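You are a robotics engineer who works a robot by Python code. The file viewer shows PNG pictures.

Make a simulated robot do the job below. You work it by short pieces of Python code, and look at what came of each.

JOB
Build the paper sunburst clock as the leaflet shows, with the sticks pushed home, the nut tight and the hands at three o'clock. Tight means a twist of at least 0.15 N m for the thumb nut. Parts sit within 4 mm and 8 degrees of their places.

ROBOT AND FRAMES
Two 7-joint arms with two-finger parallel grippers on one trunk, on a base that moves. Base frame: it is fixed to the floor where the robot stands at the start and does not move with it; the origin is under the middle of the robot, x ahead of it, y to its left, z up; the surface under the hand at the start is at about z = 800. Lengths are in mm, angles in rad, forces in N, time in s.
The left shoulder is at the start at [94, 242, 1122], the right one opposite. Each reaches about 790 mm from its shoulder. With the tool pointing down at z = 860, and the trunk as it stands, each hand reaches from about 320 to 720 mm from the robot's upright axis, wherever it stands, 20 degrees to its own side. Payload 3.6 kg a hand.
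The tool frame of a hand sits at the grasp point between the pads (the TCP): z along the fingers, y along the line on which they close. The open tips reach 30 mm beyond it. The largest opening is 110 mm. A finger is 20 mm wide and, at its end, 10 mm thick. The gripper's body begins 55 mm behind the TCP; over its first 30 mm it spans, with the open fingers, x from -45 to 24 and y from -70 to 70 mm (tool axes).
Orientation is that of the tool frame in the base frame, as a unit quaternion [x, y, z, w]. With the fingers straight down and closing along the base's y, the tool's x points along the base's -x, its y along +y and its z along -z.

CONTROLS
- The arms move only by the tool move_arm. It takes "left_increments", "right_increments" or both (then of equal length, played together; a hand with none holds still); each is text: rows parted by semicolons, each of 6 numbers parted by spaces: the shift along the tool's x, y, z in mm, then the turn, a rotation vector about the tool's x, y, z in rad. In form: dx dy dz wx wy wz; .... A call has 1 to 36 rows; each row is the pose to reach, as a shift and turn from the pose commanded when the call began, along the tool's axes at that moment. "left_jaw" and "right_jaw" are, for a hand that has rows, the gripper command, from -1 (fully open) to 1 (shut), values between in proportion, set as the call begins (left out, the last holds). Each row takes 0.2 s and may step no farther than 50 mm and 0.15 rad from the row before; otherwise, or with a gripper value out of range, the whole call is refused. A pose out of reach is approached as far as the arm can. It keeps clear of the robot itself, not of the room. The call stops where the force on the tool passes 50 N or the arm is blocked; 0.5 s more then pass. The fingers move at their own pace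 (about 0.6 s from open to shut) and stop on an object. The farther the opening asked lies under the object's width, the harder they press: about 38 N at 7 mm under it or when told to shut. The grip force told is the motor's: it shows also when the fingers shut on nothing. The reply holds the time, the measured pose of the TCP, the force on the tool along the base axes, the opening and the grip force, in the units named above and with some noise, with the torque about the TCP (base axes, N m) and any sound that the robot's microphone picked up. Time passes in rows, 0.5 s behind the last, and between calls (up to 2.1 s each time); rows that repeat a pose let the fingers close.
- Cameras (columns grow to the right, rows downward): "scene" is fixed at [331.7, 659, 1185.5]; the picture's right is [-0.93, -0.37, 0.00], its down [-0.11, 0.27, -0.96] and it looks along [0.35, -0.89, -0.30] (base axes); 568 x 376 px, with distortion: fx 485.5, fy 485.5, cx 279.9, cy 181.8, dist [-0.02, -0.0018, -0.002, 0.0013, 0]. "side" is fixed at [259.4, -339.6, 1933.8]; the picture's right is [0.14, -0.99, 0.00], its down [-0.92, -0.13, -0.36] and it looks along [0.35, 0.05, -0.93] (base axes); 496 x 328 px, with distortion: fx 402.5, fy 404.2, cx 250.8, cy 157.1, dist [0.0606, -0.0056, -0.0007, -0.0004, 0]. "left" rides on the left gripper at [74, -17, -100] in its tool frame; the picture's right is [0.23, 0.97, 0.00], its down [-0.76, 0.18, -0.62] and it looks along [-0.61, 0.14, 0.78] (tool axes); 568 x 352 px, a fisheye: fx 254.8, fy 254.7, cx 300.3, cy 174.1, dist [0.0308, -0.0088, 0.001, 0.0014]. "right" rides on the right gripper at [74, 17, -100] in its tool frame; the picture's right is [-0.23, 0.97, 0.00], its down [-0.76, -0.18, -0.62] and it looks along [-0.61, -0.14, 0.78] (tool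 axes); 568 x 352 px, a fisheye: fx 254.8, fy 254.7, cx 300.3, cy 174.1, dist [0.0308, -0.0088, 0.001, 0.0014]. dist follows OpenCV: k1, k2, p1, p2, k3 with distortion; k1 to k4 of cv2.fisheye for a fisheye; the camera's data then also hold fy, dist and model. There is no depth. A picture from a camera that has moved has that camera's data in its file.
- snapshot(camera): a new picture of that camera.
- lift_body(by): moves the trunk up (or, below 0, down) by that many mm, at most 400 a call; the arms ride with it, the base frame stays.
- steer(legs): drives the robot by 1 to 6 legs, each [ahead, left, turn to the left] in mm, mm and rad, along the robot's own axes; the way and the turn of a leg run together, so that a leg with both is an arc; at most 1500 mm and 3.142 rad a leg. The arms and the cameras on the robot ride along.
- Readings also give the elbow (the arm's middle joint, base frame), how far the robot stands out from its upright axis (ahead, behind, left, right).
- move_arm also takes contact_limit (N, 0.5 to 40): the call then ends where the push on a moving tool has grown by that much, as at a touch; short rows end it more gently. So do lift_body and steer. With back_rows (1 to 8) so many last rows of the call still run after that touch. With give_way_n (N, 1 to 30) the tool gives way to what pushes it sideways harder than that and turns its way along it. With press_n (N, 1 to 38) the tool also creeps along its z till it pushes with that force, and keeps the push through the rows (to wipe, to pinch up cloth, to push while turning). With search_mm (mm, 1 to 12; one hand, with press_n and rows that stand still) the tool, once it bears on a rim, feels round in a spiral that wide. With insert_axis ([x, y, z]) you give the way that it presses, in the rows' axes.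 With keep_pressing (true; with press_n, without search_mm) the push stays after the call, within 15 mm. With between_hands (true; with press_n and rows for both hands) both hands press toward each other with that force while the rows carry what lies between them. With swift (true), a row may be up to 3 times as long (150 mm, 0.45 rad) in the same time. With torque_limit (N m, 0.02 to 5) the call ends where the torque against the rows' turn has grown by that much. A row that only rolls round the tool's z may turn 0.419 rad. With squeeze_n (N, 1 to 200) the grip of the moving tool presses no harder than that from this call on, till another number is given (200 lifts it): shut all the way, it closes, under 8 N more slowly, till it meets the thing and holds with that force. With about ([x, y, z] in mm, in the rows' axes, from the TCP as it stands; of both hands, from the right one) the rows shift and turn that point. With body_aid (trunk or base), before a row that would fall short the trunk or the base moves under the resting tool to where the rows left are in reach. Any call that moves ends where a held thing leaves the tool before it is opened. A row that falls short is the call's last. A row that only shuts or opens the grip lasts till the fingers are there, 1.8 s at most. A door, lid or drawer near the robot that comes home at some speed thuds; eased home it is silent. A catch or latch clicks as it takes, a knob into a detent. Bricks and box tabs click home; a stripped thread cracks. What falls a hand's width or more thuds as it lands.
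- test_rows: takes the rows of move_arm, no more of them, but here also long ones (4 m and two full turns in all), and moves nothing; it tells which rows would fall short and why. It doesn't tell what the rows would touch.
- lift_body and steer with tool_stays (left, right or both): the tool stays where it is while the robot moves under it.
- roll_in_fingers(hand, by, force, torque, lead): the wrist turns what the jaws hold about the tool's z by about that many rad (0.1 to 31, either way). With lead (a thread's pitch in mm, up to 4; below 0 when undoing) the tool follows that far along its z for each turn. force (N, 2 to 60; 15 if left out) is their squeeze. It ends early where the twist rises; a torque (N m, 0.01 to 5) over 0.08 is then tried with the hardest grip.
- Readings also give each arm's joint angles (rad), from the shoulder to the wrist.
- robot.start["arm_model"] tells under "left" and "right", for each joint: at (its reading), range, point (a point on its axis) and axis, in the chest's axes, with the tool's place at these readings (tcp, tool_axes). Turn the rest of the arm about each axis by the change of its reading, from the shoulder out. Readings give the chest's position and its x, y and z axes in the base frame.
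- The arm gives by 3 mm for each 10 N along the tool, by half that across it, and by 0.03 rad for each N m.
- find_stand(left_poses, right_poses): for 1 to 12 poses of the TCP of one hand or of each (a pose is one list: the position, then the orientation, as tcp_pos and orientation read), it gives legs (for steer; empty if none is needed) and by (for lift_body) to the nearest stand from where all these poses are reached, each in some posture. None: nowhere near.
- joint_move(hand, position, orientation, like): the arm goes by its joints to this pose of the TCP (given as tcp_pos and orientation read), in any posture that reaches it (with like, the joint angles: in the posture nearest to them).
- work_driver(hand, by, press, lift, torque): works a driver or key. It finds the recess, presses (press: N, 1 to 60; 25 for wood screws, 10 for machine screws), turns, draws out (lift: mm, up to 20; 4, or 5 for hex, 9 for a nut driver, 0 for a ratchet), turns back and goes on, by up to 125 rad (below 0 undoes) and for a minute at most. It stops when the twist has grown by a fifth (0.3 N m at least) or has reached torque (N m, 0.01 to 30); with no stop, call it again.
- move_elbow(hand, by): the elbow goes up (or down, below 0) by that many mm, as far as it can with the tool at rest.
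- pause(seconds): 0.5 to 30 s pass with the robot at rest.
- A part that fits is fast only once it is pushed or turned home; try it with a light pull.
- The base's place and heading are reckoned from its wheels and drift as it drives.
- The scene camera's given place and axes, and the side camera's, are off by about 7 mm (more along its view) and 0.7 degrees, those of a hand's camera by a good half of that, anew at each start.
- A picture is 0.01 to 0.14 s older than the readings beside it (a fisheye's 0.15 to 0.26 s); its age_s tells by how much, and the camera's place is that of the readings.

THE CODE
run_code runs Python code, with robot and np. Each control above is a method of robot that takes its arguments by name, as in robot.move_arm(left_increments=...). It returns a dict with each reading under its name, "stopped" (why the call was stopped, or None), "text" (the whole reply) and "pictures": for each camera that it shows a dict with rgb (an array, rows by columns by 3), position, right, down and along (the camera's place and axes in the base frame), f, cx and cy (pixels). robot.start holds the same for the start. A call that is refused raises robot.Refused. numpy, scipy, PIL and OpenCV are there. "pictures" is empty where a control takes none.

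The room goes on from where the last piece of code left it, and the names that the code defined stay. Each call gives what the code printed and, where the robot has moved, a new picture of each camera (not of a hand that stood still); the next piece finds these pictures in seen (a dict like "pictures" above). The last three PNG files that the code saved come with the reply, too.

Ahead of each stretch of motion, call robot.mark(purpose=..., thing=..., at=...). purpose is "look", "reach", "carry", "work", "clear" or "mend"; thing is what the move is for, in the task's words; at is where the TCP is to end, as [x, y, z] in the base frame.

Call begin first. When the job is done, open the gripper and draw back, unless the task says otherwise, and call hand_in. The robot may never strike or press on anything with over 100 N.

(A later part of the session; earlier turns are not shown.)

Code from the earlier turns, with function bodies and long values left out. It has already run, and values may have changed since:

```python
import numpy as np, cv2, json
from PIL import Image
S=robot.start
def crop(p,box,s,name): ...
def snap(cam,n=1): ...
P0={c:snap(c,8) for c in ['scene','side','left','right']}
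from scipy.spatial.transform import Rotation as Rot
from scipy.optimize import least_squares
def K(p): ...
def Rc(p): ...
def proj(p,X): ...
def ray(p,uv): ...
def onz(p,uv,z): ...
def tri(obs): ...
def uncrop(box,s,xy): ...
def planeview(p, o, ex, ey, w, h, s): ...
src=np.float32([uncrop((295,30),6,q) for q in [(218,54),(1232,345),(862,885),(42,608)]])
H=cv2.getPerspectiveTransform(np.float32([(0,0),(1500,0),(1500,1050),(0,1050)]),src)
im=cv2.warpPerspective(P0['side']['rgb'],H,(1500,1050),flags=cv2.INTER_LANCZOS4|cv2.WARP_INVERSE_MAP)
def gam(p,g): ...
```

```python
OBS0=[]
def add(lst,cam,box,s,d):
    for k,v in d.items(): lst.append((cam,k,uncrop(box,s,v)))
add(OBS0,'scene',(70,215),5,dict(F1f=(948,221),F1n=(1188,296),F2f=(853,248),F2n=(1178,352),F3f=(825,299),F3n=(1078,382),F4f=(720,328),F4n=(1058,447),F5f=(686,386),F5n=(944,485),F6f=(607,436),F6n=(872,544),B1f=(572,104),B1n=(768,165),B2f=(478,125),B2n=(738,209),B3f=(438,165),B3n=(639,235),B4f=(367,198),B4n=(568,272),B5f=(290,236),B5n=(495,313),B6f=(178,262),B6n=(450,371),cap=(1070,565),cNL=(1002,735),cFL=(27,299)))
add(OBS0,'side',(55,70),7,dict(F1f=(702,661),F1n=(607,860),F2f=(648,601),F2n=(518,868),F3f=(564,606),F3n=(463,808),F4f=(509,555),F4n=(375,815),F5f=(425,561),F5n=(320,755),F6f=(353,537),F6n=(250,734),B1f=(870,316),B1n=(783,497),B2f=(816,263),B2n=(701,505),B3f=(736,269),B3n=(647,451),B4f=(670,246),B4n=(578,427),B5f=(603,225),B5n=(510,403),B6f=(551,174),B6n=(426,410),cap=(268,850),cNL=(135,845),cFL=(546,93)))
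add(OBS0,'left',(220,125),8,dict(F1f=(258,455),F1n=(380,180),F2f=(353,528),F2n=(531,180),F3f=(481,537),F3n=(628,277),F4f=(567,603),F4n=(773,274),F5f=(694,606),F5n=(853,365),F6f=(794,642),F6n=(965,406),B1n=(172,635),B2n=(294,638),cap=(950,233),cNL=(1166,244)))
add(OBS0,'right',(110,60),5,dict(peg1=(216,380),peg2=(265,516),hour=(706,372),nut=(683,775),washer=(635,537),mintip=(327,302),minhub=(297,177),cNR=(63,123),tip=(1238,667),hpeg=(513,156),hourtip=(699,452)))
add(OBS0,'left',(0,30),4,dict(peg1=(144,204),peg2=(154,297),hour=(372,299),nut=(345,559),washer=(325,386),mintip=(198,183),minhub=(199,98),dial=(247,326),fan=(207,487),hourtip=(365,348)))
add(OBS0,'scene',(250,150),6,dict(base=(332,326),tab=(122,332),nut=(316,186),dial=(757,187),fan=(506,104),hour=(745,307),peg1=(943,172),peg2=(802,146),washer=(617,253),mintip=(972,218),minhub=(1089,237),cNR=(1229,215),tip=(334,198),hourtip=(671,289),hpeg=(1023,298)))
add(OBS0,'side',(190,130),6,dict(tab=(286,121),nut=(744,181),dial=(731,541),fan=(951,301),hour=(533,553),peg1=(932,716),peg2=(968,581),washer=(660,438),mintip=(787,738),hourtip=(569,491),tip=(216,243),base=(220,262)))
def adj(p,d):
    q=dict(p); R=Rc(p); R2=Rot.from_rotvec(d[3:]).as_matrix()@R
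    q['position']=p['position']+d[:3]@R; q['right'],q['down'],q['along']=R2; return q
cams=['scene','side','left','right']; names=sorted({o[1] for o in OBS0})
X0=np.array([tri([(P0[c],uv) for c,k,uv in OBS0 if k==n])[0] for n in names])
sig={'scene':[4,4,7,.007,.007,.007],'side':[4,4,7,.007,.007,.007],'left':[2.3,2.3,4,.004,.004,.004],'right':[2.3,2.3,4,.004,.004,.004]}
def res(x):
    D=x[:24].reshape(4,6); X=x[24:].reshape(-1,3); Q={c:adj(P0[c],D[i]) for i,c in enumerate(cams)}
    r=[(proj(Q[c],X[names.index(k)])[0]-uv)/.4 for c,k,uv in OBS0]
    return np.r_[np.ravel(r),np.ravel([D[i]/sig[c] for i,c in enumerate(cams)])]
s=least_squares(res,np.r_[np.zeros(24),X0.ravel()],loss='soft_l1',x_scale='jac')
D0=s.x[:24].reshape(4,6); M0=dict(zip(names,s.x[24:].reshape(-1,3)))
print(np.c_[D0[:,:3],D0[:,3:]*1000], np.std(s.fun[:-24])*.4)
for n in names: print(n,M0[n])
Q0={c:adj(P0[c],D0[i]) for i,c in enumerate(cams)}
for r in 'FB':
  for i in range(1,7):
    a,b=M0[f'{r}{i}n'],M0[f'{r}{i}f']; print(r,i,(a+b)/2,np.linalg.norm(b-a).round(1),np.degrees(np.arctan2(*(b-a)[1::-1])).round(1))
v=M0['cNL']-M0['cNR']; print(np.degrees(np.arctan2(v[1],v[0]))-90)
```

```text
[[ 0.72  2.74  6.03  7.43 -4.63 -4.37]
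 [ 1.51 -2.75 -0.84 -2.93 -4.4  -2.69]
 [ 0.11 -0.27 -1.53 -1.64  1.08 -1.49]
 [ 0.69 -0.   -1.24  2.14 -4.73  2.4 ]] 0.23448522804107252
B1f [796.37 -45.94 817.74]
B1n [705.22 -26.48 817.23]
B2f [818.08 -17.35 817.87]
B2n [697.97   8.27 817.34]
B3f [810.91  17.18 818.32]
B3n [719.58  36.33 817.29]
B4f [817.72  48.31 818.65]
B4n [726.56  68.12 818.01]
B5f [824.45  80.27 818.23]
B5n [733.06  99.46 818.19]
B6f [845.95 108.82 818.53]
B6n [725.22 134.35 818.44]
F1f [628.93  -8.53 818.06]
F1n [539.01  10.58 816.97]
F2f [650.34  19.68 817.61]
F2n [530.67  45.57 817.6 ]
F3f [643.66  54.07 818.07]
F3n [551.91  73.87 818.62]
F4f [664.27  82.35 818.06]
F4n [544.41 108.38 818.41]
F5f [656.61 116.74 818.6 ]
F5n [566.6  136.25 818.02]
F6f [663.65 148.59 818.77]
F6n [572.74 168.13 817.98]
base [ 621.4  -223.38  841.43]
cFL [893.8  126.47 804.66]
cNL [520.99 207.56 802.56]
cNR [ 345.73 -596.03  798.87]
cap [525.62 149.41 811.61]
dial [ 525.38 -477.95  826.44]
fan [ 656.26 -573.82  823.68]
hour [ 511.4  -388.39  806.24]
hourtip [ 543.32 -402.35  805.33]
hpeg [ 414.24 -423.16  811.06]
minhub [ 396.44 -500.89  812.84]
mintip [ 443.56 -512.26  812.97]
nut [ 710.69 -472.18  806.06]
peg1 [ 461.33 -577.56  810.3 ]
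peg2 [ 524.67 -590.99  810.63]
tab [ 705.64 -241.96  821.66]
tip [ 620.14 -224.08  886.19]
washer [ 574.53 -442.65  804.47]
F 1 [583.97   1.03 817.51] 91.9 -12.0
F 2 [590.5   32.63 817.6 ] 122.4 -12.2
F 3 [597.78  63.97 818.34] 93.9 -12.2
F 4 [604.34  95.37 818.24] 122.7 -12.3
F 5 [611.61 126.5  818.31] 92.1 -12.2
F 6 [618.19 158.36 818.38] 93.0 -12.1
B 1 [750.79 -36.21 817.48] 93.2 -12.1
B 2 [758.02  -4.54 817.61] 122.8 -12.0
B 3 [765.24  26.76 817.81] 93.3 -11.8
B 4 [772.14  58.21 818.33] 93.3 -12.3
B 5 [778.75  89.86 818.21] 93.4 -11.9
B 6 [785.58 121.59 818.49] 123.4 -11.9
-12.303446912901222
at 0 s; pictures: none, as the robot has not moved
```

```python
AM=S['arm_model']
def fk(hand,q,chest=None):
    m=AM[hand]; R=np.eye(3); t=np.zeros(3); pts=[]; axs=[]
    for i in range(7):
        a=np.array(m['axis'][i]); a=a/np.linalg.norm(a); p=np.array(m['point'][i])
        pts.append(R@p+t); axs.append(R@a)
        Ri=Rot.from_rotvec(a*(q[i]-m['at'][i])).as_matrix()
        t=R@(p-Ri@p)+t; R=R@Ri
    P=R@np.array(m['tcp'])+t; Rt=R@np.array(m['tool_axes']).T
    pts=np.array(pts); axs=np.array(axs)
    if chest is not None:
        c,C=chest; P=C@P+c; Rt=C@Rt; pts=pts@C.T+c; axs=axs@C.T
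    return P,Rt,pts,axs
def chestof(r): return np.array(r['chest position']),np.array(r['chest axes']).T
print(fk('left',S['left_joint angles'],chestof(S))[:3])
print(fk('right',S['right_joint angles'],chestof(S))[:3])
yaw=np.radians(-12.2); U=np.array([np.cos(yaw),np.sin(yaw),0]); V=np.array([-np.sin(yaw),np.cos(yaw),0]); Z=np.array([0,0,1.])
HUB=np.array([621,-223.5,0])
def B(u,v,z): return HUB+u*U+v*V+z*Z
def toB(X): d=np.array(X)-HUB; return np.array([d@U,d@V,d[2]])
def Rdown(a): return Rot.from_euler('z',a).as_matrix()@np.diag([-1.,1,-1])
def pose(P,R): return list(map(float,np.r_[P,Rot.from_matrix(R).as_quat()]))
for n in M0: 
    if n[0] not in 'FB': print(n,toB(M0[n]))
L=[pose(B(87,372,842),Rdown(yaw)),pose(B(-84,211,842),Rdown(yaw)),pose(B(-172,344,835),Rdown(yaw))]
for h in [0,1,2,3,4,6,9]:
    a=-h*np.pi/6; r=135 if h%3==0 else 120
    aa=(a+np.pi/2)%np.pi-np.pi/2
    L.append(pose(B(r*np.cos(a),r*np.sin(a),858),Rdown(yaw+aa)))
Rr=[pose(B(0,0,900),Rdown(yaw)),pose(B(108,-335,845),Rdown(yaw)),pose(B(140,-224,832),Rdown(yaw)),pose(B(-161,-318,835),Rdown(yaw))]
print(robot.find_stand(left_poses=L,right_poses=Rr))
print(onz(Q0['left'],[(u,0) for u in range(100,560,50)],250))
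print(onz(Q0['side'],[(u,327) for u in range(0,496,50)],250))
```

```text
(array([ 347.4 ,   30.31, 1125.68]), array([[-1., -0., -0.],
       [-0.,  1.,  0.],
       [ 0.,  0., -1.]]), array([[  94.7 ,  174.7 , 1121.68],
       [  94.7 ,  242.8 , 1121.69],
       [ 158.01,  273.38, 1183.54],
       [ 314.92,  317.32, 1331.73],
       [ 340.18,  224.43, 1339.69],
       [ 347.69,   30.24, 1315.63],
       [ 347.57,   30.26, 1260.64]]))
(array([ 389.45, -270.88, 1096.17]), array([[-1.,  0., -0.],
       [ 0.,  1.,  0.],
       [ 0.,  0., -1.]]), array([[  94.72, -172.6 , 1121.75],
       [  94.62, -240.7 , 1121.76],
       [ 133.93, -323.91, 1138.83],
       [ 247.79, -504.93, 1191.92],
       [ 308.41, -439.97, 1230.01],
       [ 389.73, -270.93, 1286.21],
       [ 389.62, -270.91, 1231.22]]))
base [  0.37   0.2  841.43]
cFL [192.68 399.72 804.66]
cNL [-188.84  400.19  802.56]
cNR [-190.33 -422.28  798.87]
cap [-172.04  344.33  811.61]
dial [ -39.69 -268.91  826.44]
fan [ 108.49 -334.96  823.68]
hour [ -72.28 -184.33  806.24]
hourtip [ -38.13 -191.23  805.33]
hpeg [-159.89 -238.84  811.06]
minhub [-160.87 -318.58  812.84]
mintip [-112.41 -319.74  812.97]
nut [ 140.21 -224.11  806.06]
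peg1 [ -81.24 -379.8   810.3 ]
peg2 [ -16.49 -379.55  810.63]
tab [ 86.63  -0.15 821.66]
tip [ -0.72  -0.75 886.19]
washer [   0.89 -224.02  804.47]
{'stopped': None, 'text': 'legs: [[150.0, -150.0, 0.0], [0.0, 0.0, -0.262]]\nby: 0.0', 'legs': [[150.0, -150.0, 0.0], [0.0, 0.0, -0.262]], 'by': 0.0, 'pictures': {}}
[[ 320.62 -821.1   250.  ]
 [ 328.74 -561.9   250.  ]
 [ 321.24 -348.79  250.  ]
 [ 300.75 -161.79  250.  ]
 [ 267.78   12.06  250.  ]
 [ 221.09  182.71  250.  ]
 [ 157.43  359.65  250.  ]
 [  70.66  554.28  250.  ]
 [ -50.34  783.38  250.  ]
 [-225.88 1075.39  250.  ]]
[[  100.58   582.24   250.  ]
 [  121.78   400.46   250.  ]
 [  144.07   215.83   250.  ]
 [  167.48    28.87   250.  ]
 [  192.04  -159.76   250.  ]
 [  217.71  -349.29   250.  ]
 [  244.39  -538.87   250.  ]
 [  271.95  -727.69   250.  ]
 [  300.23  -914.96   250.  ]
 [  329.03 -1100.02   250.  ]]
at 0 s; pictures: scene, side
```

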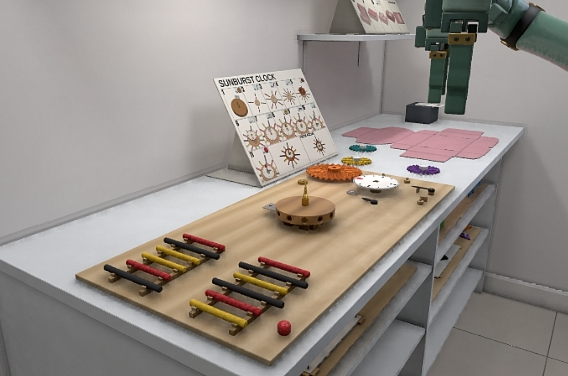

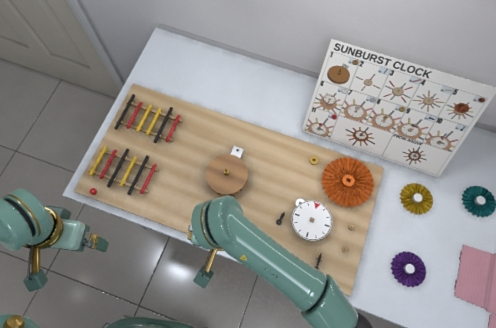

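```python
crop(gam(P0['side'],.6),(0,170,330,328),4,'a.png')
def ik(hand,P,R,q0,chest,w=0.02,iters=60):
    q=np.array(q0,float); rg=np.array(AM[hand]['range'])
    for i in range(iters):
        p,Rt,pts,axs=fk(hand,q,chest)
        e=np.r_[(P-p)/300,Rot.from_matrix(R@Rt.T).as_rotvec()]
        if np.abs(e).max()<2e-4: break
        J=np.vstack([np.cross(axs,p-pts).T/300,axs.T])
        dq=J.T@np.linalg.solve(J@J.T+w*w*np.eye(6),e); dq*=min(1,.3/np.abs(dq).max())
        q=np.clip(q+dq,rg[:,0]+.03,rg[:,1]-.03)
    return q,np.linalg.norm(e[:3])*300,np.linalg.norm(e[3:])
c0,C0=chestof(S); c0=c0-np.array([-1,3.4,0])
def chest_at(u,v,psi):
    Rz=Rot.from_euler('z',yaw+psi).as_matrix(); return B(u,v,0)+Rz@c0,Rz@C0
def wristdist(hand,P,ch):
    sh=ch[0]+ch[1]@np.array(AM[hand]['point'][1]); return np.linalg.norm(P+[0,0,190]-sh)
for (u,v,psi) in [(-520,-40,0),(-520,-80,0),(-500,-60,0),(-520,-40,-.15),(-520,0,-.25),(-520,-80,-.1),(-480,-30,-.05),(-540,-80,-.1)]:
    ch=chest_at(u,v,psi)
    print(u,v,psi,[int(wristdist('left',np.array(p[:3]),ch)) for p in L],[int(wristdist('right',np.array(p[:3]),ch)) for p in Rr])
# counter edge
print(toB(onz(Q0['side'],uncrop((55,70),7,(52,876)),794)),toB(tri([(Q0['side'],uncrop((55,70),7,(52,876))),(Q0['left'],uncrop((220,125),8,(1290,210)))])[0]))
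```

```text
-520 -40 0 [547, 352, 306, 598, 593, 576, 545, 479, 359, 435] [511, 541, 576, 282]
-520 -80 0 [560, 355, 327, 586, 576, 556, 521, 455, 338, 431] [534, 539, 581, 280]
-500 -60 0 [535, 334, 300, 573, 566, 548, 517, 451, 331, 413] [506, 520, 559, 262]
-520 -40 -0.15 [520, 319, 287, 560, 554, 538, 507, 442, 321, 399] [549, 577, 614, 316]
-520 0 -0.25 [491, 297, 257, 549, 547, 534, 508, 444, 321, 382] [553, 606, 636, 345]
-520 -80 -0.1 [544, 335, 316, 560, 551, 530, 496, 430, 313, 407] [559, 563, 607, 304]
-480 -30 -0.05 [497, 302, 262, 551, 549, 536, 509, 445, 321, 385] [485, 515, 548, 257]
-540 -80 -0.1 [562, 354, 330, 580, 569, 548, 512, 446, 330, 427] [575, 583, 626, 323]
[-209.09  429.79  794.  ] [-209.28  428.69  795.93]
at 0 s; pictures: a.png
```

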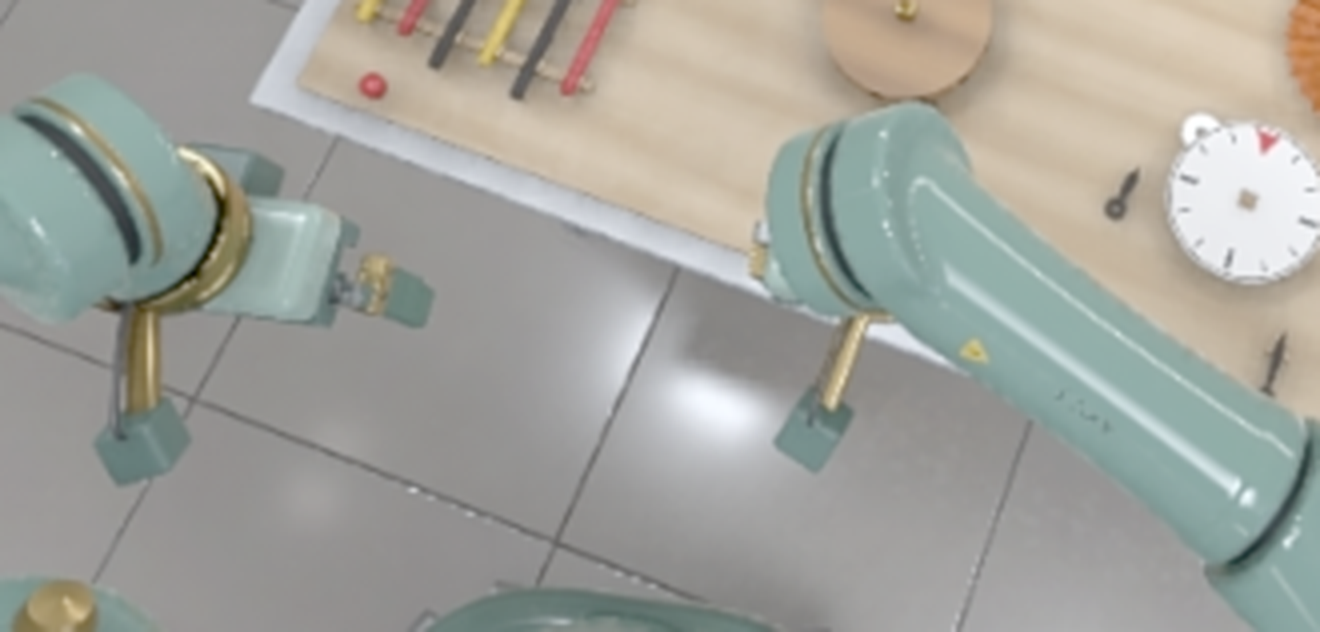

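```python
robot.mark(purpose='reach',thing='sticks and clock hub',at=[476,-217,1125])
r=robot.steer(legs=[[150,-157,-0.212]])
print(r['text'])
print(toB(np.r_[r['robot x, y, heading'][:2],0]))
```

```text
time_s: 2.7
left_tcp_pos: [475.4, -220.7, 1127.0]
left_orientation: [0.106, 0.994, 0.001, -0.001]
left_force: [0.8, 0.2, 0.7]
left_wrist_torque: [0.02, 0.03, 0.0]
left_grip_width: 109.9
left_grasp_force: 0.1
left_joint angles: [2.553, 0.333, -1.695, 1.96, 2.84, -1.742, 2.068]
left_elbow: [502.8, 66.5, 1331.1]
right_tcp_pos: [452.9, -524.1, 1095.0]
right_orientation: [0.107, 0.994, 0.0, 0.0]
right_force: [0.2, -0.6, -0.2]
right_wrist_torque: [0.04, -0.02, -0.01]
right_grip_width: 109.9
right_grasp_force: 0.1
right_joint angles: [2.189, 1.096, -1.454, 2.143, -2.026, 2.37, -2.906]
right_elbow: [264.1, -722.0, 1188.8]
trunk travel left (down, up): [-239.0, 524.0]
robot x, y, heading: [130.0, -176.1, -0.214]
stands out: [444.0, 306.0, 372.0, 573.0]
chest position: [203.4, -191.1, 1125.5]
chest axes: [[0.9558, -0.2074, -0.2083], [0.2122, 0.9772, 0.0006], [0.2034, -0.0447, 0.9781]]
[-489.93  -57.43    0.  ]
at 3 s; pictures: scene, right, left, side
```

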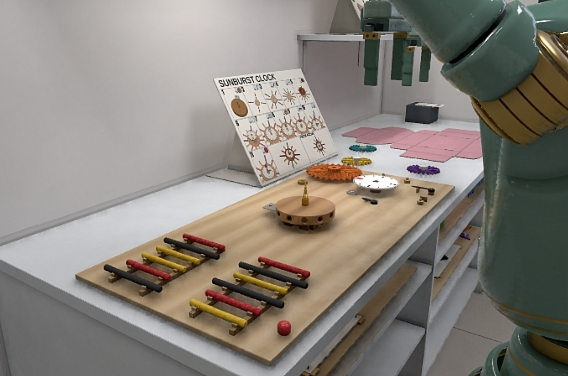

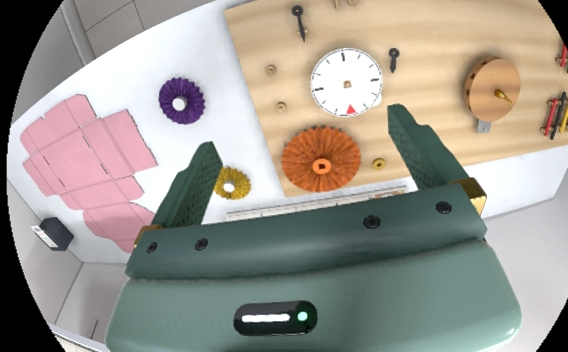

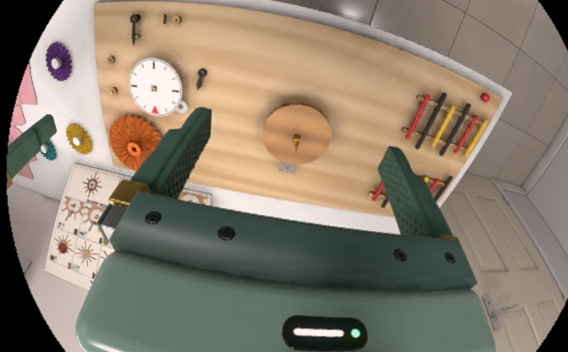

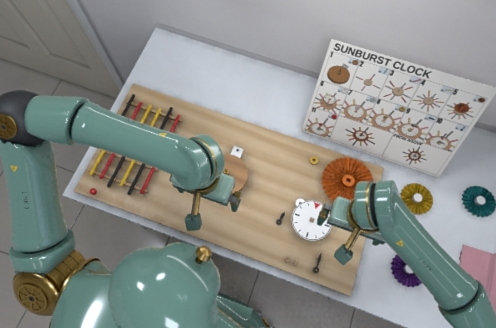

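```python
def snap(cam,n=6,verbose=False):
    rs=[robot.snapshot(camera=cam) for i in range(n)]
    ps=[x['pictures'][cam] for x in rs]
    p=dict(ps[-1]); p['rgb']=np.clip(np.mean([q['rgb'].astype(float) for q in ps],0)+.5,0,255).astype(np.uint8)
    for k in ['position','right','down','along']:
        A=np.array([q[k] for q in ps]); p[k]=A.mean(0)
        if verbose: print(k,A.std(0)*(1 if k=='position' else 1000))
    if verbose: print(rs[-1]['text'], rs[-1].keys())
    p['cam']=cam
    return p
P1={'left':snap('left',10,True),'right':snap('right',10)}
crop(P1['left'],(85,5,345,185),5,'a.png')
crop(P1['right'],(215,0,425,200),6,'b.png')
crop(P1['left'],(360,75,520,215),8,'c.png')
```

```text
position [0. 0. 0.]
right [0. 0. 0.]
down [0. 0. 0.]
along [0. 0. 0.]
taken dict_keys(['stopped', 'text', 'taken', 'pictures'])
at 3 s; pictures: a.png, b.png, c.png
```

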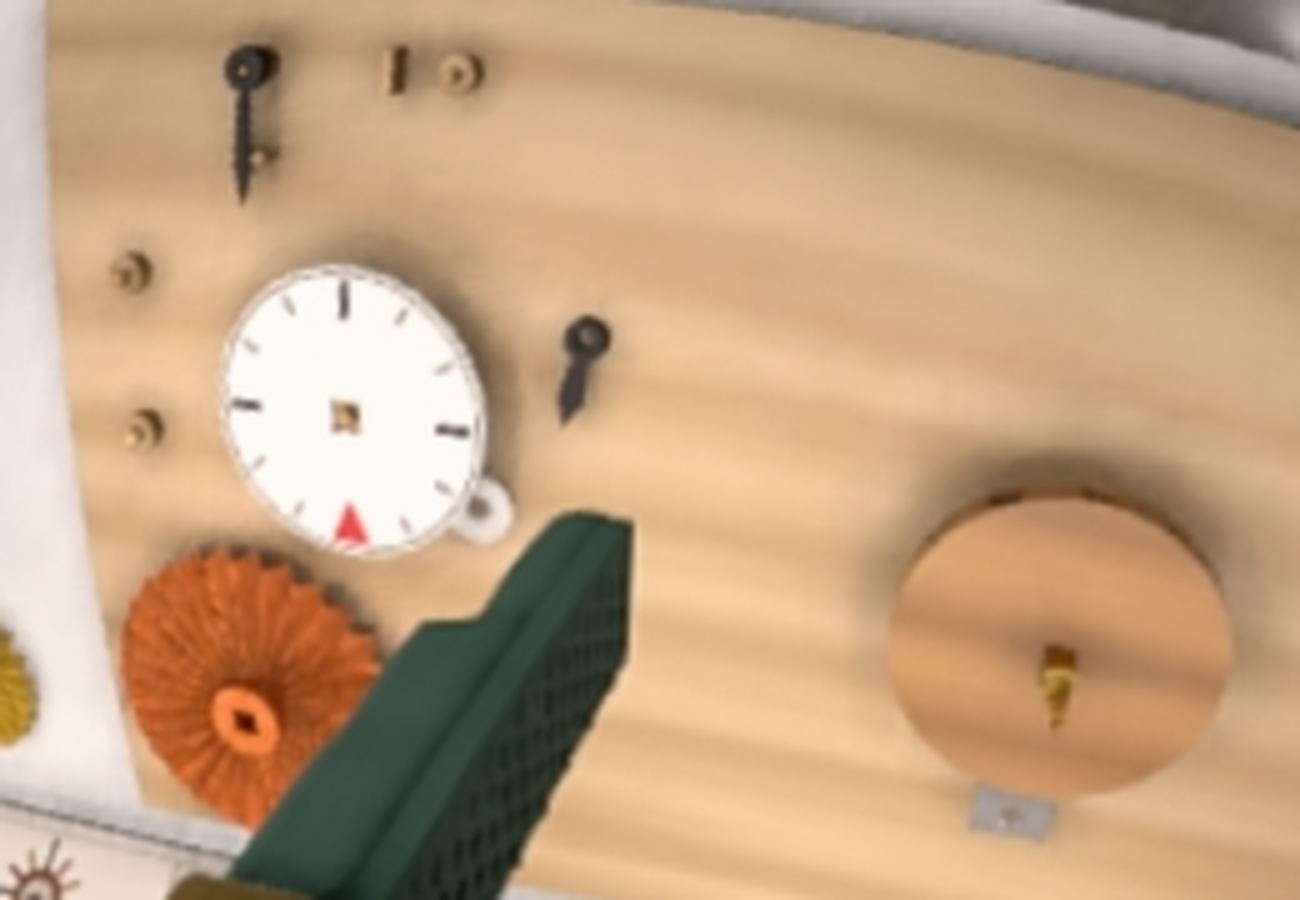

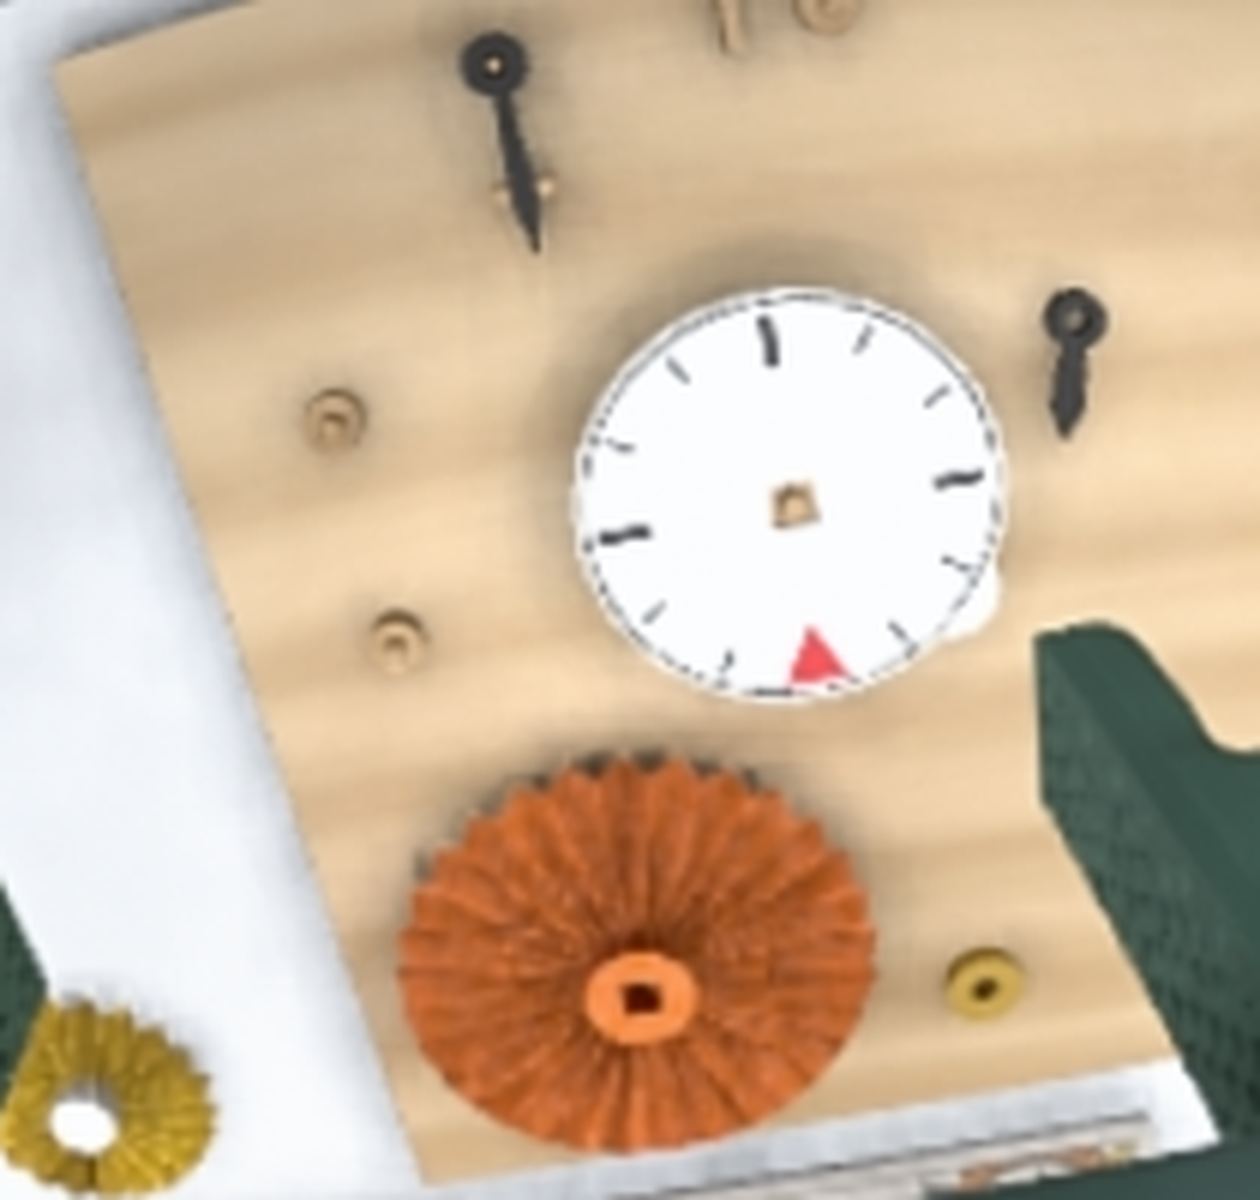

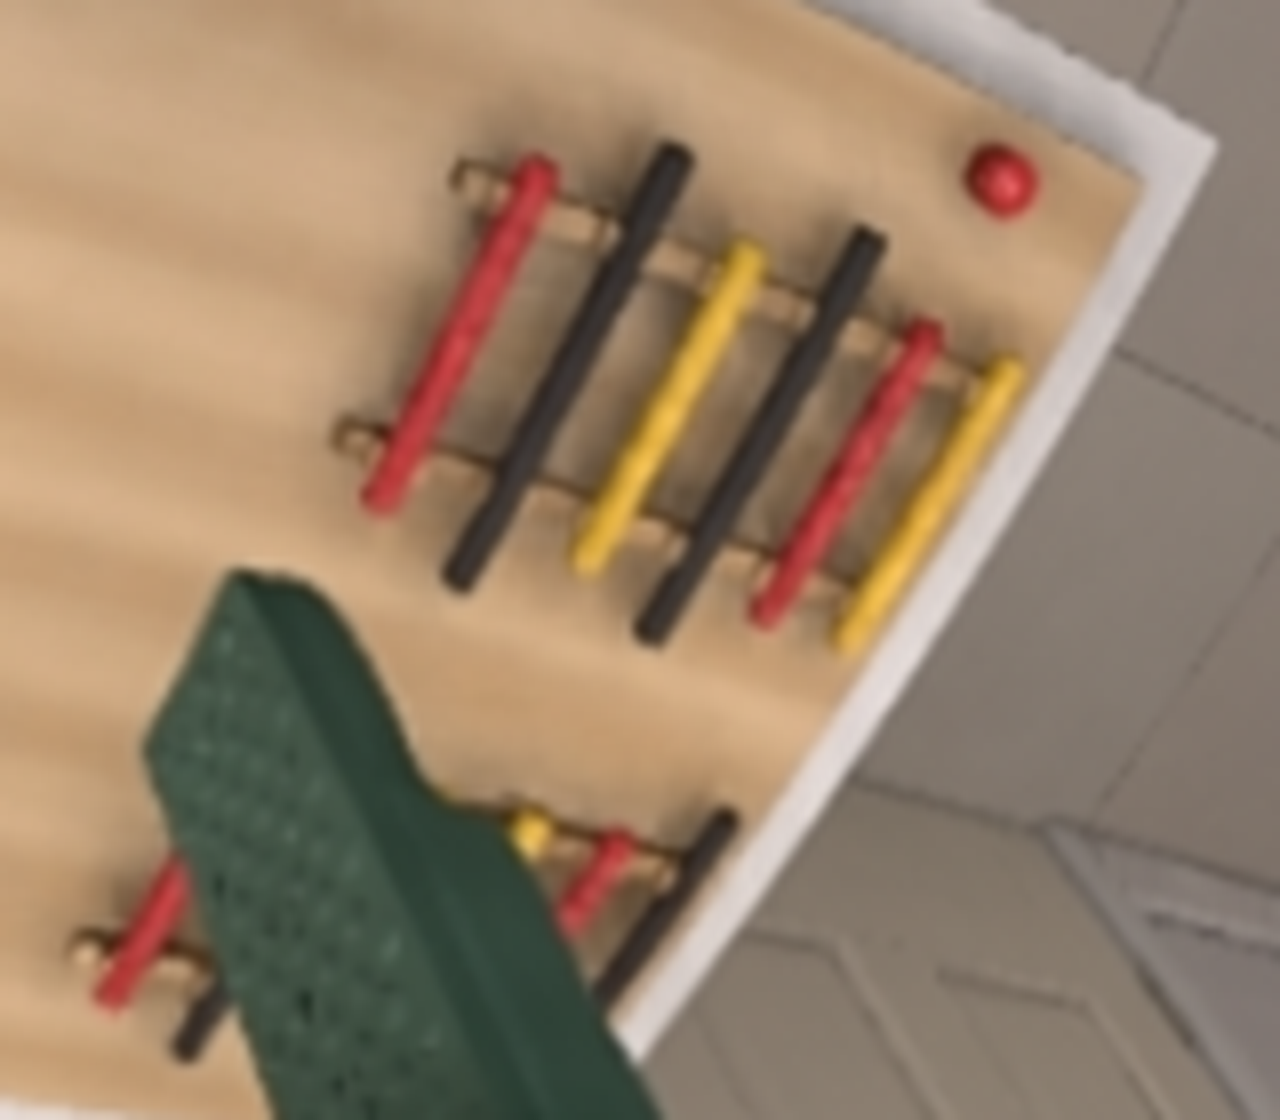

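```python
VIEWS={}
for c in cams: P0[c]['cam']=c; P0[c]['stand']=0; VIEWS[c+'0']=P0[c]
for c in ['left','right']: P1[c]['stand']=1; VIEWS[c+'1']=P1[c]
OBS=[(c+'0',k,uv) for c,k,uv in OBS0]
add(OBS,'left1',(85,5),5,dict(minhub=(245,69),mintip=(242,204),hpeg=(456,74),peg1=(123,274),peg2=(134,434),dial=(345,417),hour=(586,338),hourtip=(564,426),washer=(480,510),fan=(244,721),tab=(1011,816),tip=(1055,730)))
add(OBS,'right1',(215,0),6,dict(minhub=(493,65),mintip=(537,254),peg1=(334,425),peg2=(397,648),dial=(794,505),hour=(1076,319),hourtip=(1065,439),fan=(641,998),nut=(985,988),cNR=(54,64),cFR=(424,1186)))
add(OBS,'side0',(190,130),6,dict(cFR=(1162,228)))
add(OBS,'left1',(360,75),8,dict(F1f=(378,506),F1n=(541,167),F2f=(457,582),F2n=(677,154),F3f=(585,567),F3n=(750,251),F4f=(649,635),F4n=(871,238),F5f=(764,618),F5n=(929,330),F6f=(849,643),F6n=(1008,366),B1f=(109,1000),B2f=(184,1053),B4n=(535,821),B5n=(621,840),B6n=(728,816),cap=(1001,181),cNL=(1146,183)))
def shiftcam(p,dr):
    q=dict(p); Rz=Rot.from_euler('z',dr[2]).as_matrix()
    q['position']=Rz@(p['position']-HUB)+HUB+np.array([dr[0],dr[1],0])
    for k in ['right','down','along']: q[k]=Rz@p[k]
    return q
CAL=dict(D={c:D0[i] for i,c in enumerate(cams)},dr=np.zeros(3))
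def cal(p,C=None):
    C=C or CAL
    q=adj(p,C['D'][p['cam']])
    if p['cam'] in('scene','side') or p.get('stand',1)==0: q=shiftcam(q,C['dr'])
    return q
def unpack(x): return dict(D={c:x[6*i:6*i+6] for i,c in enumerate(cams)},dr=x[24:27])
def pack(C): return np.r_[np.ravel([C['D'][c] for c in cams]),C['dr']]
def prior(C): return np.r_[np.ravel([C['D'][c]/sig[c] for c in cams]),C['dr']/[4,4,.006]]
def BA():
    names=sorted({o[1] for o in OBS})
    X0=np.array([tri([(cal(VIEWS[v]),uv) for v,k,uv in OBS if k==n])[0] for n in names])
    by={v:([names.index(k) for w,k,uv in OBS if w==v],np.array([uv for w,k,uv in OBS if w==v])) for v in {o[0] for o in OBS}}
    def res(x):
        C=unpack(x); X=x[27:].reshape(-1,3)
        return np.r_[np.concatenate([((proj(cal(VIEWS[v],C),X[i])-uv)/.35).ravel() for v,(i,uv) in by.items()]),prior(C)]
    s=least_squares(res,np.r_[pack(CAL),X0.ravel()],loss='soft_l1',x_scale='jac')
    return unpack(s.x),dict(zip(names,s.x[27:].reshape(-1,3))),s
def showcal(C):
    for c in cams: print(c,C['D'][c][:3],C['D'][c][3:]*1000)
    print('drift',C['dr']*[1,1,1000])
CAL,M,s=BA(); showcal(CAL); print(np.std(s.fun[:-27])*.35)
for n in M: print(n,toB(M[n]))
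def tcp_from_cam(p):
    sg=1 if p['cam']=='left' else -1
    return p['position']
print(P1['left']['position'],r['left_tcp_pos'],fk('left',r['left_joint angles'],chestof(r))[0])
```

```text
scene [-0.24  6.44  8.98] [ 0.53 -8.17 -1.71]
side [ 2.   -4.03  1.97] [-0.52 -3.96 -3.35]
left [ 0.82 -0.29 -3.24] [-2.32  4.64  0.82]
right [-0.05  0.07 -2.93] [ 4.12 -3.04  3.94]
drift [-0.12 -1.52 -3.41]
0.25081431069713667
B1f [132.   206.47 820.1 ]
B1n [ 39.57 206.8  819.72]
B2f [147.42 238.69 820.01]
B2n [ 25.33 239.2  819.62]
B3f [133.35 270.99 820.38]
B3n [ 40.59 270.91 819.24]
B4f [133.57 302.74 820.5 ]
B4n [ 41.07 303.27 819.78]
B5f [133.53 335.29 819.9 ]
B5n [ 40.91 335.2  819.79]
B6f [148.55 367.54 820.02]
B6n [ 25.89 367.56 819.61]
F1f [-38.07 208.36 820.13]
F1n [-130.07  208.79  819.24]
F2f [-23.13 240.34 819.55]
F2n [-145.12  241.15  819.51]
F3f [-37.12 272.83 820.14]
F3n [-130.09  272.92  820.14]
F4f [-22.77 304.48 819.72]
F4n [-144.66  305.22  819.86]
F5f [-37.47 336.6  820.21]
F5n [-128.89  337.17  819.53]
F6f [-37.65 369.48 820.51]
F6n [-129.22  369.44  819.18]
base [ -1.62  -2.48 845.03]
cFL [191.34 394.5  806.17]
cFR [ 183.85 -425.94  807.33]
cNL [-188.22  397.59  804.13]
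cNR [-193.26 -421.93  805.58]
cap [-171.44  341.49  812.99]
dial [ -43.18 -269.9   832.43]
fan [ 102.71 -335.43  830.12]
hour [ -74.97 -186.13  811.31]
hourtip [ -41.62 -192.38  811.35]
hpeg [-163.27 -239.07  816.77]
minhub [-163.48 -319.08  818.85]
mintip [-115.74 -319.44  820.08]
nut [ 135.55 -225.85  812.3 ]
peg1 [ -85.12 -379.05  817.39]
peg2 [ -20.68 -379.19  818.51]
tab [ 83.82  -3.43 825.28]
tip [ -1.77  -3.46 889.32]
washer [  -2.46 -225.77  810.41]
[ 399.7 -221.6 1226.6] [475.4, -220.7, 1127.0] [ 475.16 -220.   1125.49]
at 3 s; pictures: none, as the robot has not moved
```

```python
print(r['pictures'].keys())
for h in ['left','right']:
  for nm,rr,p in [('start',S,S['pictures'][h]),('P0',S,P0[h]),('steer',r,r['pictures'].get(h)),('seen',r,seen.get(h)),('P1',r,P1[h])]:
    if p is None: continue
    R=Rot.from_quat(rr[h+'_orientation']).as_matrix()
    print(h,nm,p['position'],(p['position']-rr[h+'_tcp_pos'])@R,np.round(Rc(p)@R,4)[2]*100)
def fmt(rows): return '; '.join(' '.join('%.4f'%x for x in row) for row in rows)
def rows_from(P0_,R0_,poses):
    return [np.r_[R0_.T@(P-P0_),Rot.from_matrix(R0_.T@R).as_rotvec()] for P,R in poses]
def cur(rr,h): return np.array(rr[h+'_tcp_pos'],float),Rot.from_quat(rr[h+'_orientation']).as_matrix()
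Pc,Rc_=cur(r,'left')
t=robot.test_rows(left_increments=fmt(rows_from(Pc,Rc_,[(B(-84,240,900),Rdown(yaw)),(B(-84,240,842),Rdown(yaw)),(B(-84,240,900),Rdown(yaw)),(B(-130,0,860),Rdown(yaw)),(B(87,368,900),Rdown(yaw)),(B(125,0,860),Rdown(yaw)),(B(108,-62,860),Rdown(yaw-.52)),(B(62,-108,860),Rdown(yaw-1.05)),(B(0,-125,860),Rdown(yaw-1.57))])))
print(t['text'])
```

```text
dict_keys([])
left start [ 273.5   13.7 1225.4] [  73.4   -15.8  -100.35] [-60.45  14.21  78.38]
left P0 [ 273.5   13.7 1225.4] [  73.4   -15.8  -100.35] [-60.45  14.21  78.38]
left seen [ 399.7 -221.6 1226.6] [ 74.03 -16.67 -99.47] [-60.81  14.05  78.13]
left P1 [ 399.7 -221.6 1226.6] [ 74.03 -16.67 -99.47] [-60.81  14.05  78.13]
right start [ 315.4 -255.1 1197.2] [  74.86   18.05 -100.6 ] [-60.6  -14.26  78.26]
right P0 [ 315.4 -255.1 1197.2] [  74.86   18.05 -100.6 ] [-60.6  -14.26  78.26]
right seen [ 384.1 -491.5 1197.8] [  74.16   17.21 -102.8 ] [-60.51 -13.88  78.4 ]
right P1 [ 384.1 -491.5 1197.8] [  74.16   17.21 -102.8 ] [-60.51 -13.88  78.4 ]
every row is in reach
at 3 s; pictures: scene, side
```

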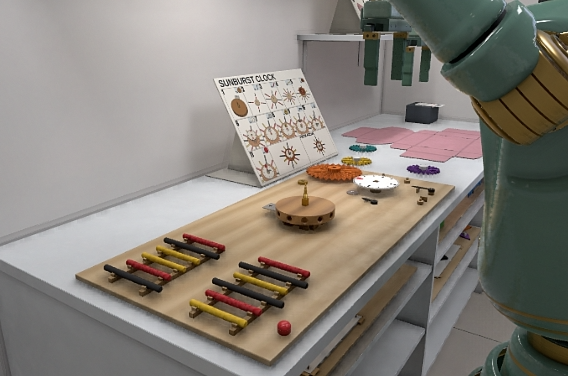

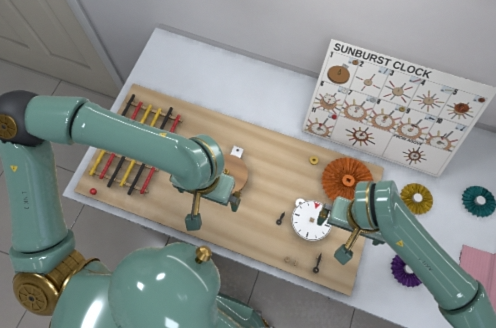

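```python
# nominal camera in tool
def camtool(h):
    sg=1 if h=='left' else -1
    az=np.radians(13.17); el=np.arctan2(.6225,.7826)
    hx=np.array([-np.cos(az),sg*np.sin(az),0]); al=np.sin(el)*hx+np.cos(el)*Z; dn=np.cos(el)*hx-np.sin(el)*Z
    return np.array([74,-sg*17.3,-100.]),np.array([np.cross(dn,al),dn,al])
def tcp_from_cam(p):
    t,Rk=camtool(p['cam']); R=Rc(p).T@Rk; return p['position']-R@t,R
def ravg(Rs,w=None): return Rot.from_matrix(np.array(Rs)).mean(w).as_matrix()
LOG=[]
def est(rr,h):
    P,R=cur(rr,h)
    p=rr['pictures'].get(h)
    if p is None: p=robot.snapshot(camera=h)['pictures'][h]
    p['cam']=h; P2,R2=tcp_from_cam(p)
    return (P+P2)/2,ravg([R,R2])
def jaw(w): return float(np.clip(1-2*w/110,-1,1))
def yawof(R): return np.arctan2(-R[1,0],-R[0,0])
def path(P0_,R0_,wps,v=42,w=.135,rad=30,ease=True):
    """wps: list of (P,R). rounded polyline, eased; returns poses for rows"""
    Ps=[np.array(P0_,float)]+[np.array(p,float) for p,_ in wps]; Rs=[R0_]+[R for _,R in wps]
    rv=[np.zeros(3)]
    for R in Rs[1:]:
        x=Rot.from_matrix(R0_.T@R).as_rotvec(); n=np.linalg.norm(x)
        if n>1e-6:
            alt=x*(1-2*np.pi/n)
            if np.linalg.norm(alt-rv[-1])<np.linalg.norm(x-rv[-1]): x=alt
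        rv.append(x)
    Q=[np.r_[p,x] for p,x in zip(Ps,rv)]
    dense=[Q[0]]
    for i in range(1,len(Q)-1):
        a,b,c=Q[i-1],Q[i],Q[i+1]; la=max(np.linalg.norm((b-a)[:3]),1e-6); lc=max(np.linalg.norm((c-b)[:3]),1e-6)
        s=b+(a-b)*min(.5,rad/la); e=b+(c-b)*min(.5,rad/lc)
        for t in np.linspace(0,1,15): dense.append((1-t)**2*s+2*t*(1-t)*b+t*t*e)
    dense.append(Q[-1]); dense=np.array(dense); d=np.diff(dense,axis=0)
    c=np.maximum(np.linalg.norm(d[:,:3],axis=1)/v,np.linalg.norm(d[:,3:],axis=1)/w)+1e-9; T=np.r_[0,np.cumsum(c)]
    tot=T[-1]
    if ease:
        n=int(np.ceil(tot+1.4))
        while True:
            st=np.minimum(1,np.minimum((np.arange(n)+1)*.5,(n-np.arange(n))*.36))
            if st.sum()>=tot: break
            n+=1
        ts=np.cumsum(st)/st.sum()*tot
    else:
        n=int(np.ceil(tot-1e-6)); ts=np.arange(1,n+1)/n*tot
    out=np.array([np.interp(ts,T,dense[:,k]) for k in range(6)]).T
    return [np.r_[R0_.T@(o[:3]-P0_),o[3:]] for o in out]
CMD={}
for h in ['left','right']:
    Pa,Ra=cur(r,h); Pb,Rb=tcp_from_cam(P1[h]); Pf,Rf=fk(h,r[h+'_joint angles'],chestof(r))[:2]
    CMD[h]=((Pa+Pb+Pf)/3,Rdown(np.mean([yawof(Ra),yawof(Rb),yawof(Rf)])))
    print(h,Pa,Pb,Pf,yawof(Ra),yawof(Rb),yawof(Rf))
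def tilt(R): return Rot.from_matrix(R@Rdown(yawof(R)).T).as_rotvec()[:2]
def report(rr,h):
    P,R=est(rr,h); Pf,Rf=fk(h,rr[h+'_joint angles'],chestof(rr))[:2]
    LOG.append((h,rr,P,R,CMD[h]))
    extra={k:v for k,v in rr.items() if k not in S and k not in('pictures',)}
    print(f"[{rr['time_s']}s] stop={rr['stopped']} B={toB(P)} yaw={np.degrees(yawof(R)-yaw):.2f} tilt={tilt(R)*1000} est-cmd={P-CMD[h][0]} fk-est={Pf-P} F={rr[h+'_force']} T={rr[h+'_wrist_torque']} w={rr[h+'_grip_width']} g={rr[h+'_grasp_force']} q={rr[h+'_joint angles']}",extra if extra else '')
def run(h,rows,width=None,resync=False,**kw):
    global r
    a={h+'_increments':fmt(rows)}
    if width is not None: a[h+'_jaw']=jaw(width)
    r=robot.move_arm(**a,**kw)
    P,R=CMD[h]
    if r['stopped'] or resync: CMD[h]=est(r,h)
    else: CMD[h]=(P+R@np.array(rows[-1][:3]),R@Rot.from_rotvec(rows[-1][3:]).as_matrix())
    report(r,h); return r
def go(h,wps,width=None,v=42,w=.135,rad=30,hold=0,ease=True,**kw):
    rows=path(*CMD[h],wps,v,w,rad,ease); rows+= [rows[-1]]*hold
    return run(h,rows,width,**kw)
def Rb_(deg): return Rdown(yaw+np.radians(deg))
robot.mark(purpose='reach',thing='black stick',at=list(B(-69,241,895)))
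go('left',[(B(-75,215,960),Rb_(0)),(B(-69,241,895),Rb_(0))],width=23,rad=60)
print(r['text'])
```

```text
left [ 475.4 -220.7 1127. ] [ 475.71 -220.29 1126.62] [ 475.16 -220.   1125.49] -0.21247471752870586 -0.2139690850795131 -0.21425563155064467
right [ 452.9 -524.1 1095. ] [ 452.67 -523.75 1097.63] [ 452.33 -523.23 1095.81] -0.21446591062672507 -0.2125634993367622 -0.21513523973398282
[5.5s] stop=None B=[-70.14 242.25 894.54] yaw=-0.03 tilt=[0.36 1.07] est-cmd=[-0.85  1.46 -0.46] fk-est=[-0.37 -0.03  0.63] F=[-0.1, 0.0, -0.8] T=[0.02, 0.0, 0.01] w=23.2 g=0.1 q=[1.995, 1.166, -1.951, 2.169, 2.032, -1.642, 1.485] {"left joints allow a turn about the tool's z of": [4.538, -1.571]}
time_s: 5.5
left_tcp_pos: [604.5, 28.4, 894.7]
left_orientation: [0.106, 0.994, 0.0, -0.001]
left_force: [-0.1, 0.0, -0.8]
left_wrist_torque: [0.02, 0.0, 0.01]
left_grip_width: 23.2
left_grasp_force: 0.1
left_joint angles: [1.995, 1.166, -1.951, 2.169, 2.032, -1.642, 1.485]
left_elbow: [474.8, 281.1, 1142.4]
right_tcp_pos: [452.9, -522.2, 1096.6]
right_orientation: [0.107, 0.994, 0.0, -0.001]
right_force: [0.0, 0.8, 0.0]
right_wrist_torque: [-0.01, -0.01, 0.02]
right_grip_width: 109.9
right_grasp_force: 0.0
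right_joint angles: [2.189, 1.096, -1.454, 2.143, -2.026, 2.37, -2.906]
right_elbow: [264.1, -722.0, 1188.8]
left joints allow a turn about the tool's z of: [4.538, -1.571]
trunk travel left (down, up): [-239.0, 524.0]
robot x, y, heading: [129.8, -175.9, -0.214]
stands out: [475.0, 306.0, 588.0, 572.0]
chest position: [203.2, -189.9, 1125.4]
chest axes: [[0.9559, -0.2073, -0.2078], [0.212, 0.9773, 0.0], [0.2031, -0.0441, 0.9782]]
at 5 s; pictures: scene, left, side
```

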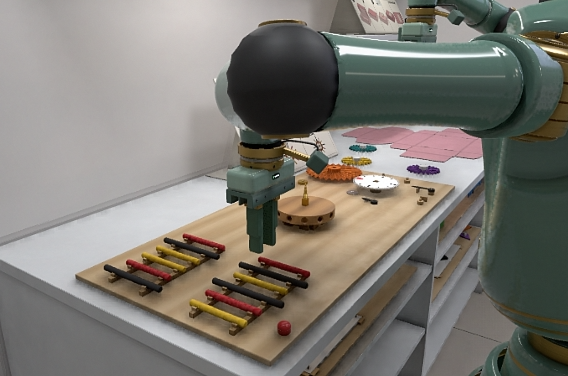

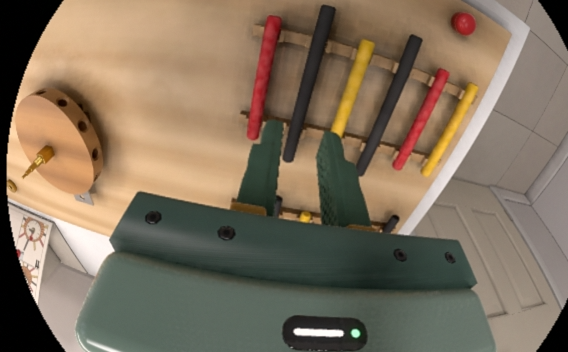

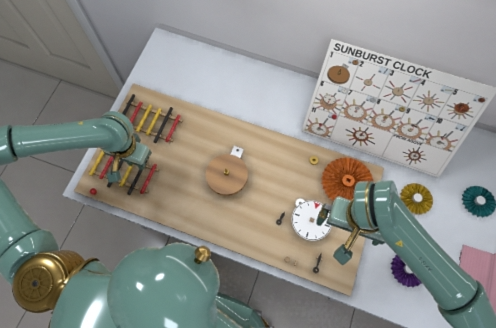

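```python
def keep(name,cam,n=6):
    p=snap(cam,n); p['stand']=1
    if cam in('left','right'):
        p['tcp']=LOG[-1][2:4] if LOG[-1][0]==cam else CMD[cam]; p['w']=r[cam+'_grip_width']
        Pf,Rf=fk(cam,r[cam+'_joint angles'],CHEST)[:2]; p['fk']=(Pf,Rf); p['cmd']=CMD[cam]
    VIEWS[name]=p; return p
CHEST=(np.array([203.3,-190.5,1125.5]),Rot.from_euler('z',-.2138).as_matrix()@C0)
def ov(p,box,s,name,pts=(),lines=(),g=1,raw=False):
    q=p if raw else cal(p)
    im=np.array(Image.fromarray(gam(p,g)).crop(box).resize((int((box[2]-box[0])*s),int((box[3]-box[1])*s)),Image.LANCZOS))
    f=lambda X:(proj(q,X)-np.array(box[:2])+.5)*s-.5
    for Ln in lines:
        cv2.polylines(im,[np.int32(f(Ln)*16)],False,(0,255,255),1,cv2.LINE_AA,4)
    if len(pts):
        for u in f(np.array(pts)): cv2.circle(im,(int(u[0]*16),int(u[1]*16)),3*16,(0,255,0),1,cv2.LINE_AA,4)
    if name: Image.fromarray(im).save(name)
    return im
def circ(c,rad,n=72,a=None,b=None):
    a=U if a is None else a; b=V if b is None else b
    t=np.linspace(0,2*np.pi,n+1)[:,None]; return np.array(c)+rad*(np.cos(t)*a+np.sin(t)*b)
p=keep('left2','left'); ps=keep('scene2','scene',10)
Pt,Rt=tcp_from_cam(p)
fing=[Pt+Rt@np.array([x,y,30]) for x in(-10,10) for y in (-21.6,-11.6,11.6,21.6)]
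ov(p,(230,0,490,230),5,'a.png',pts=fing+[M[k] for k in M if k[0] in 'FB']+[M['cap']])
ov(p,(0,75,130,215),8,'b.png',pts=[M['tip'],M['tab']],lines=[circ(M['base'],57)])
ov(ps,(215,150,345,290),8,'c.png',pts=fing)
```

```text
at 5 s; pictures: a.png, b.png, c.png
```

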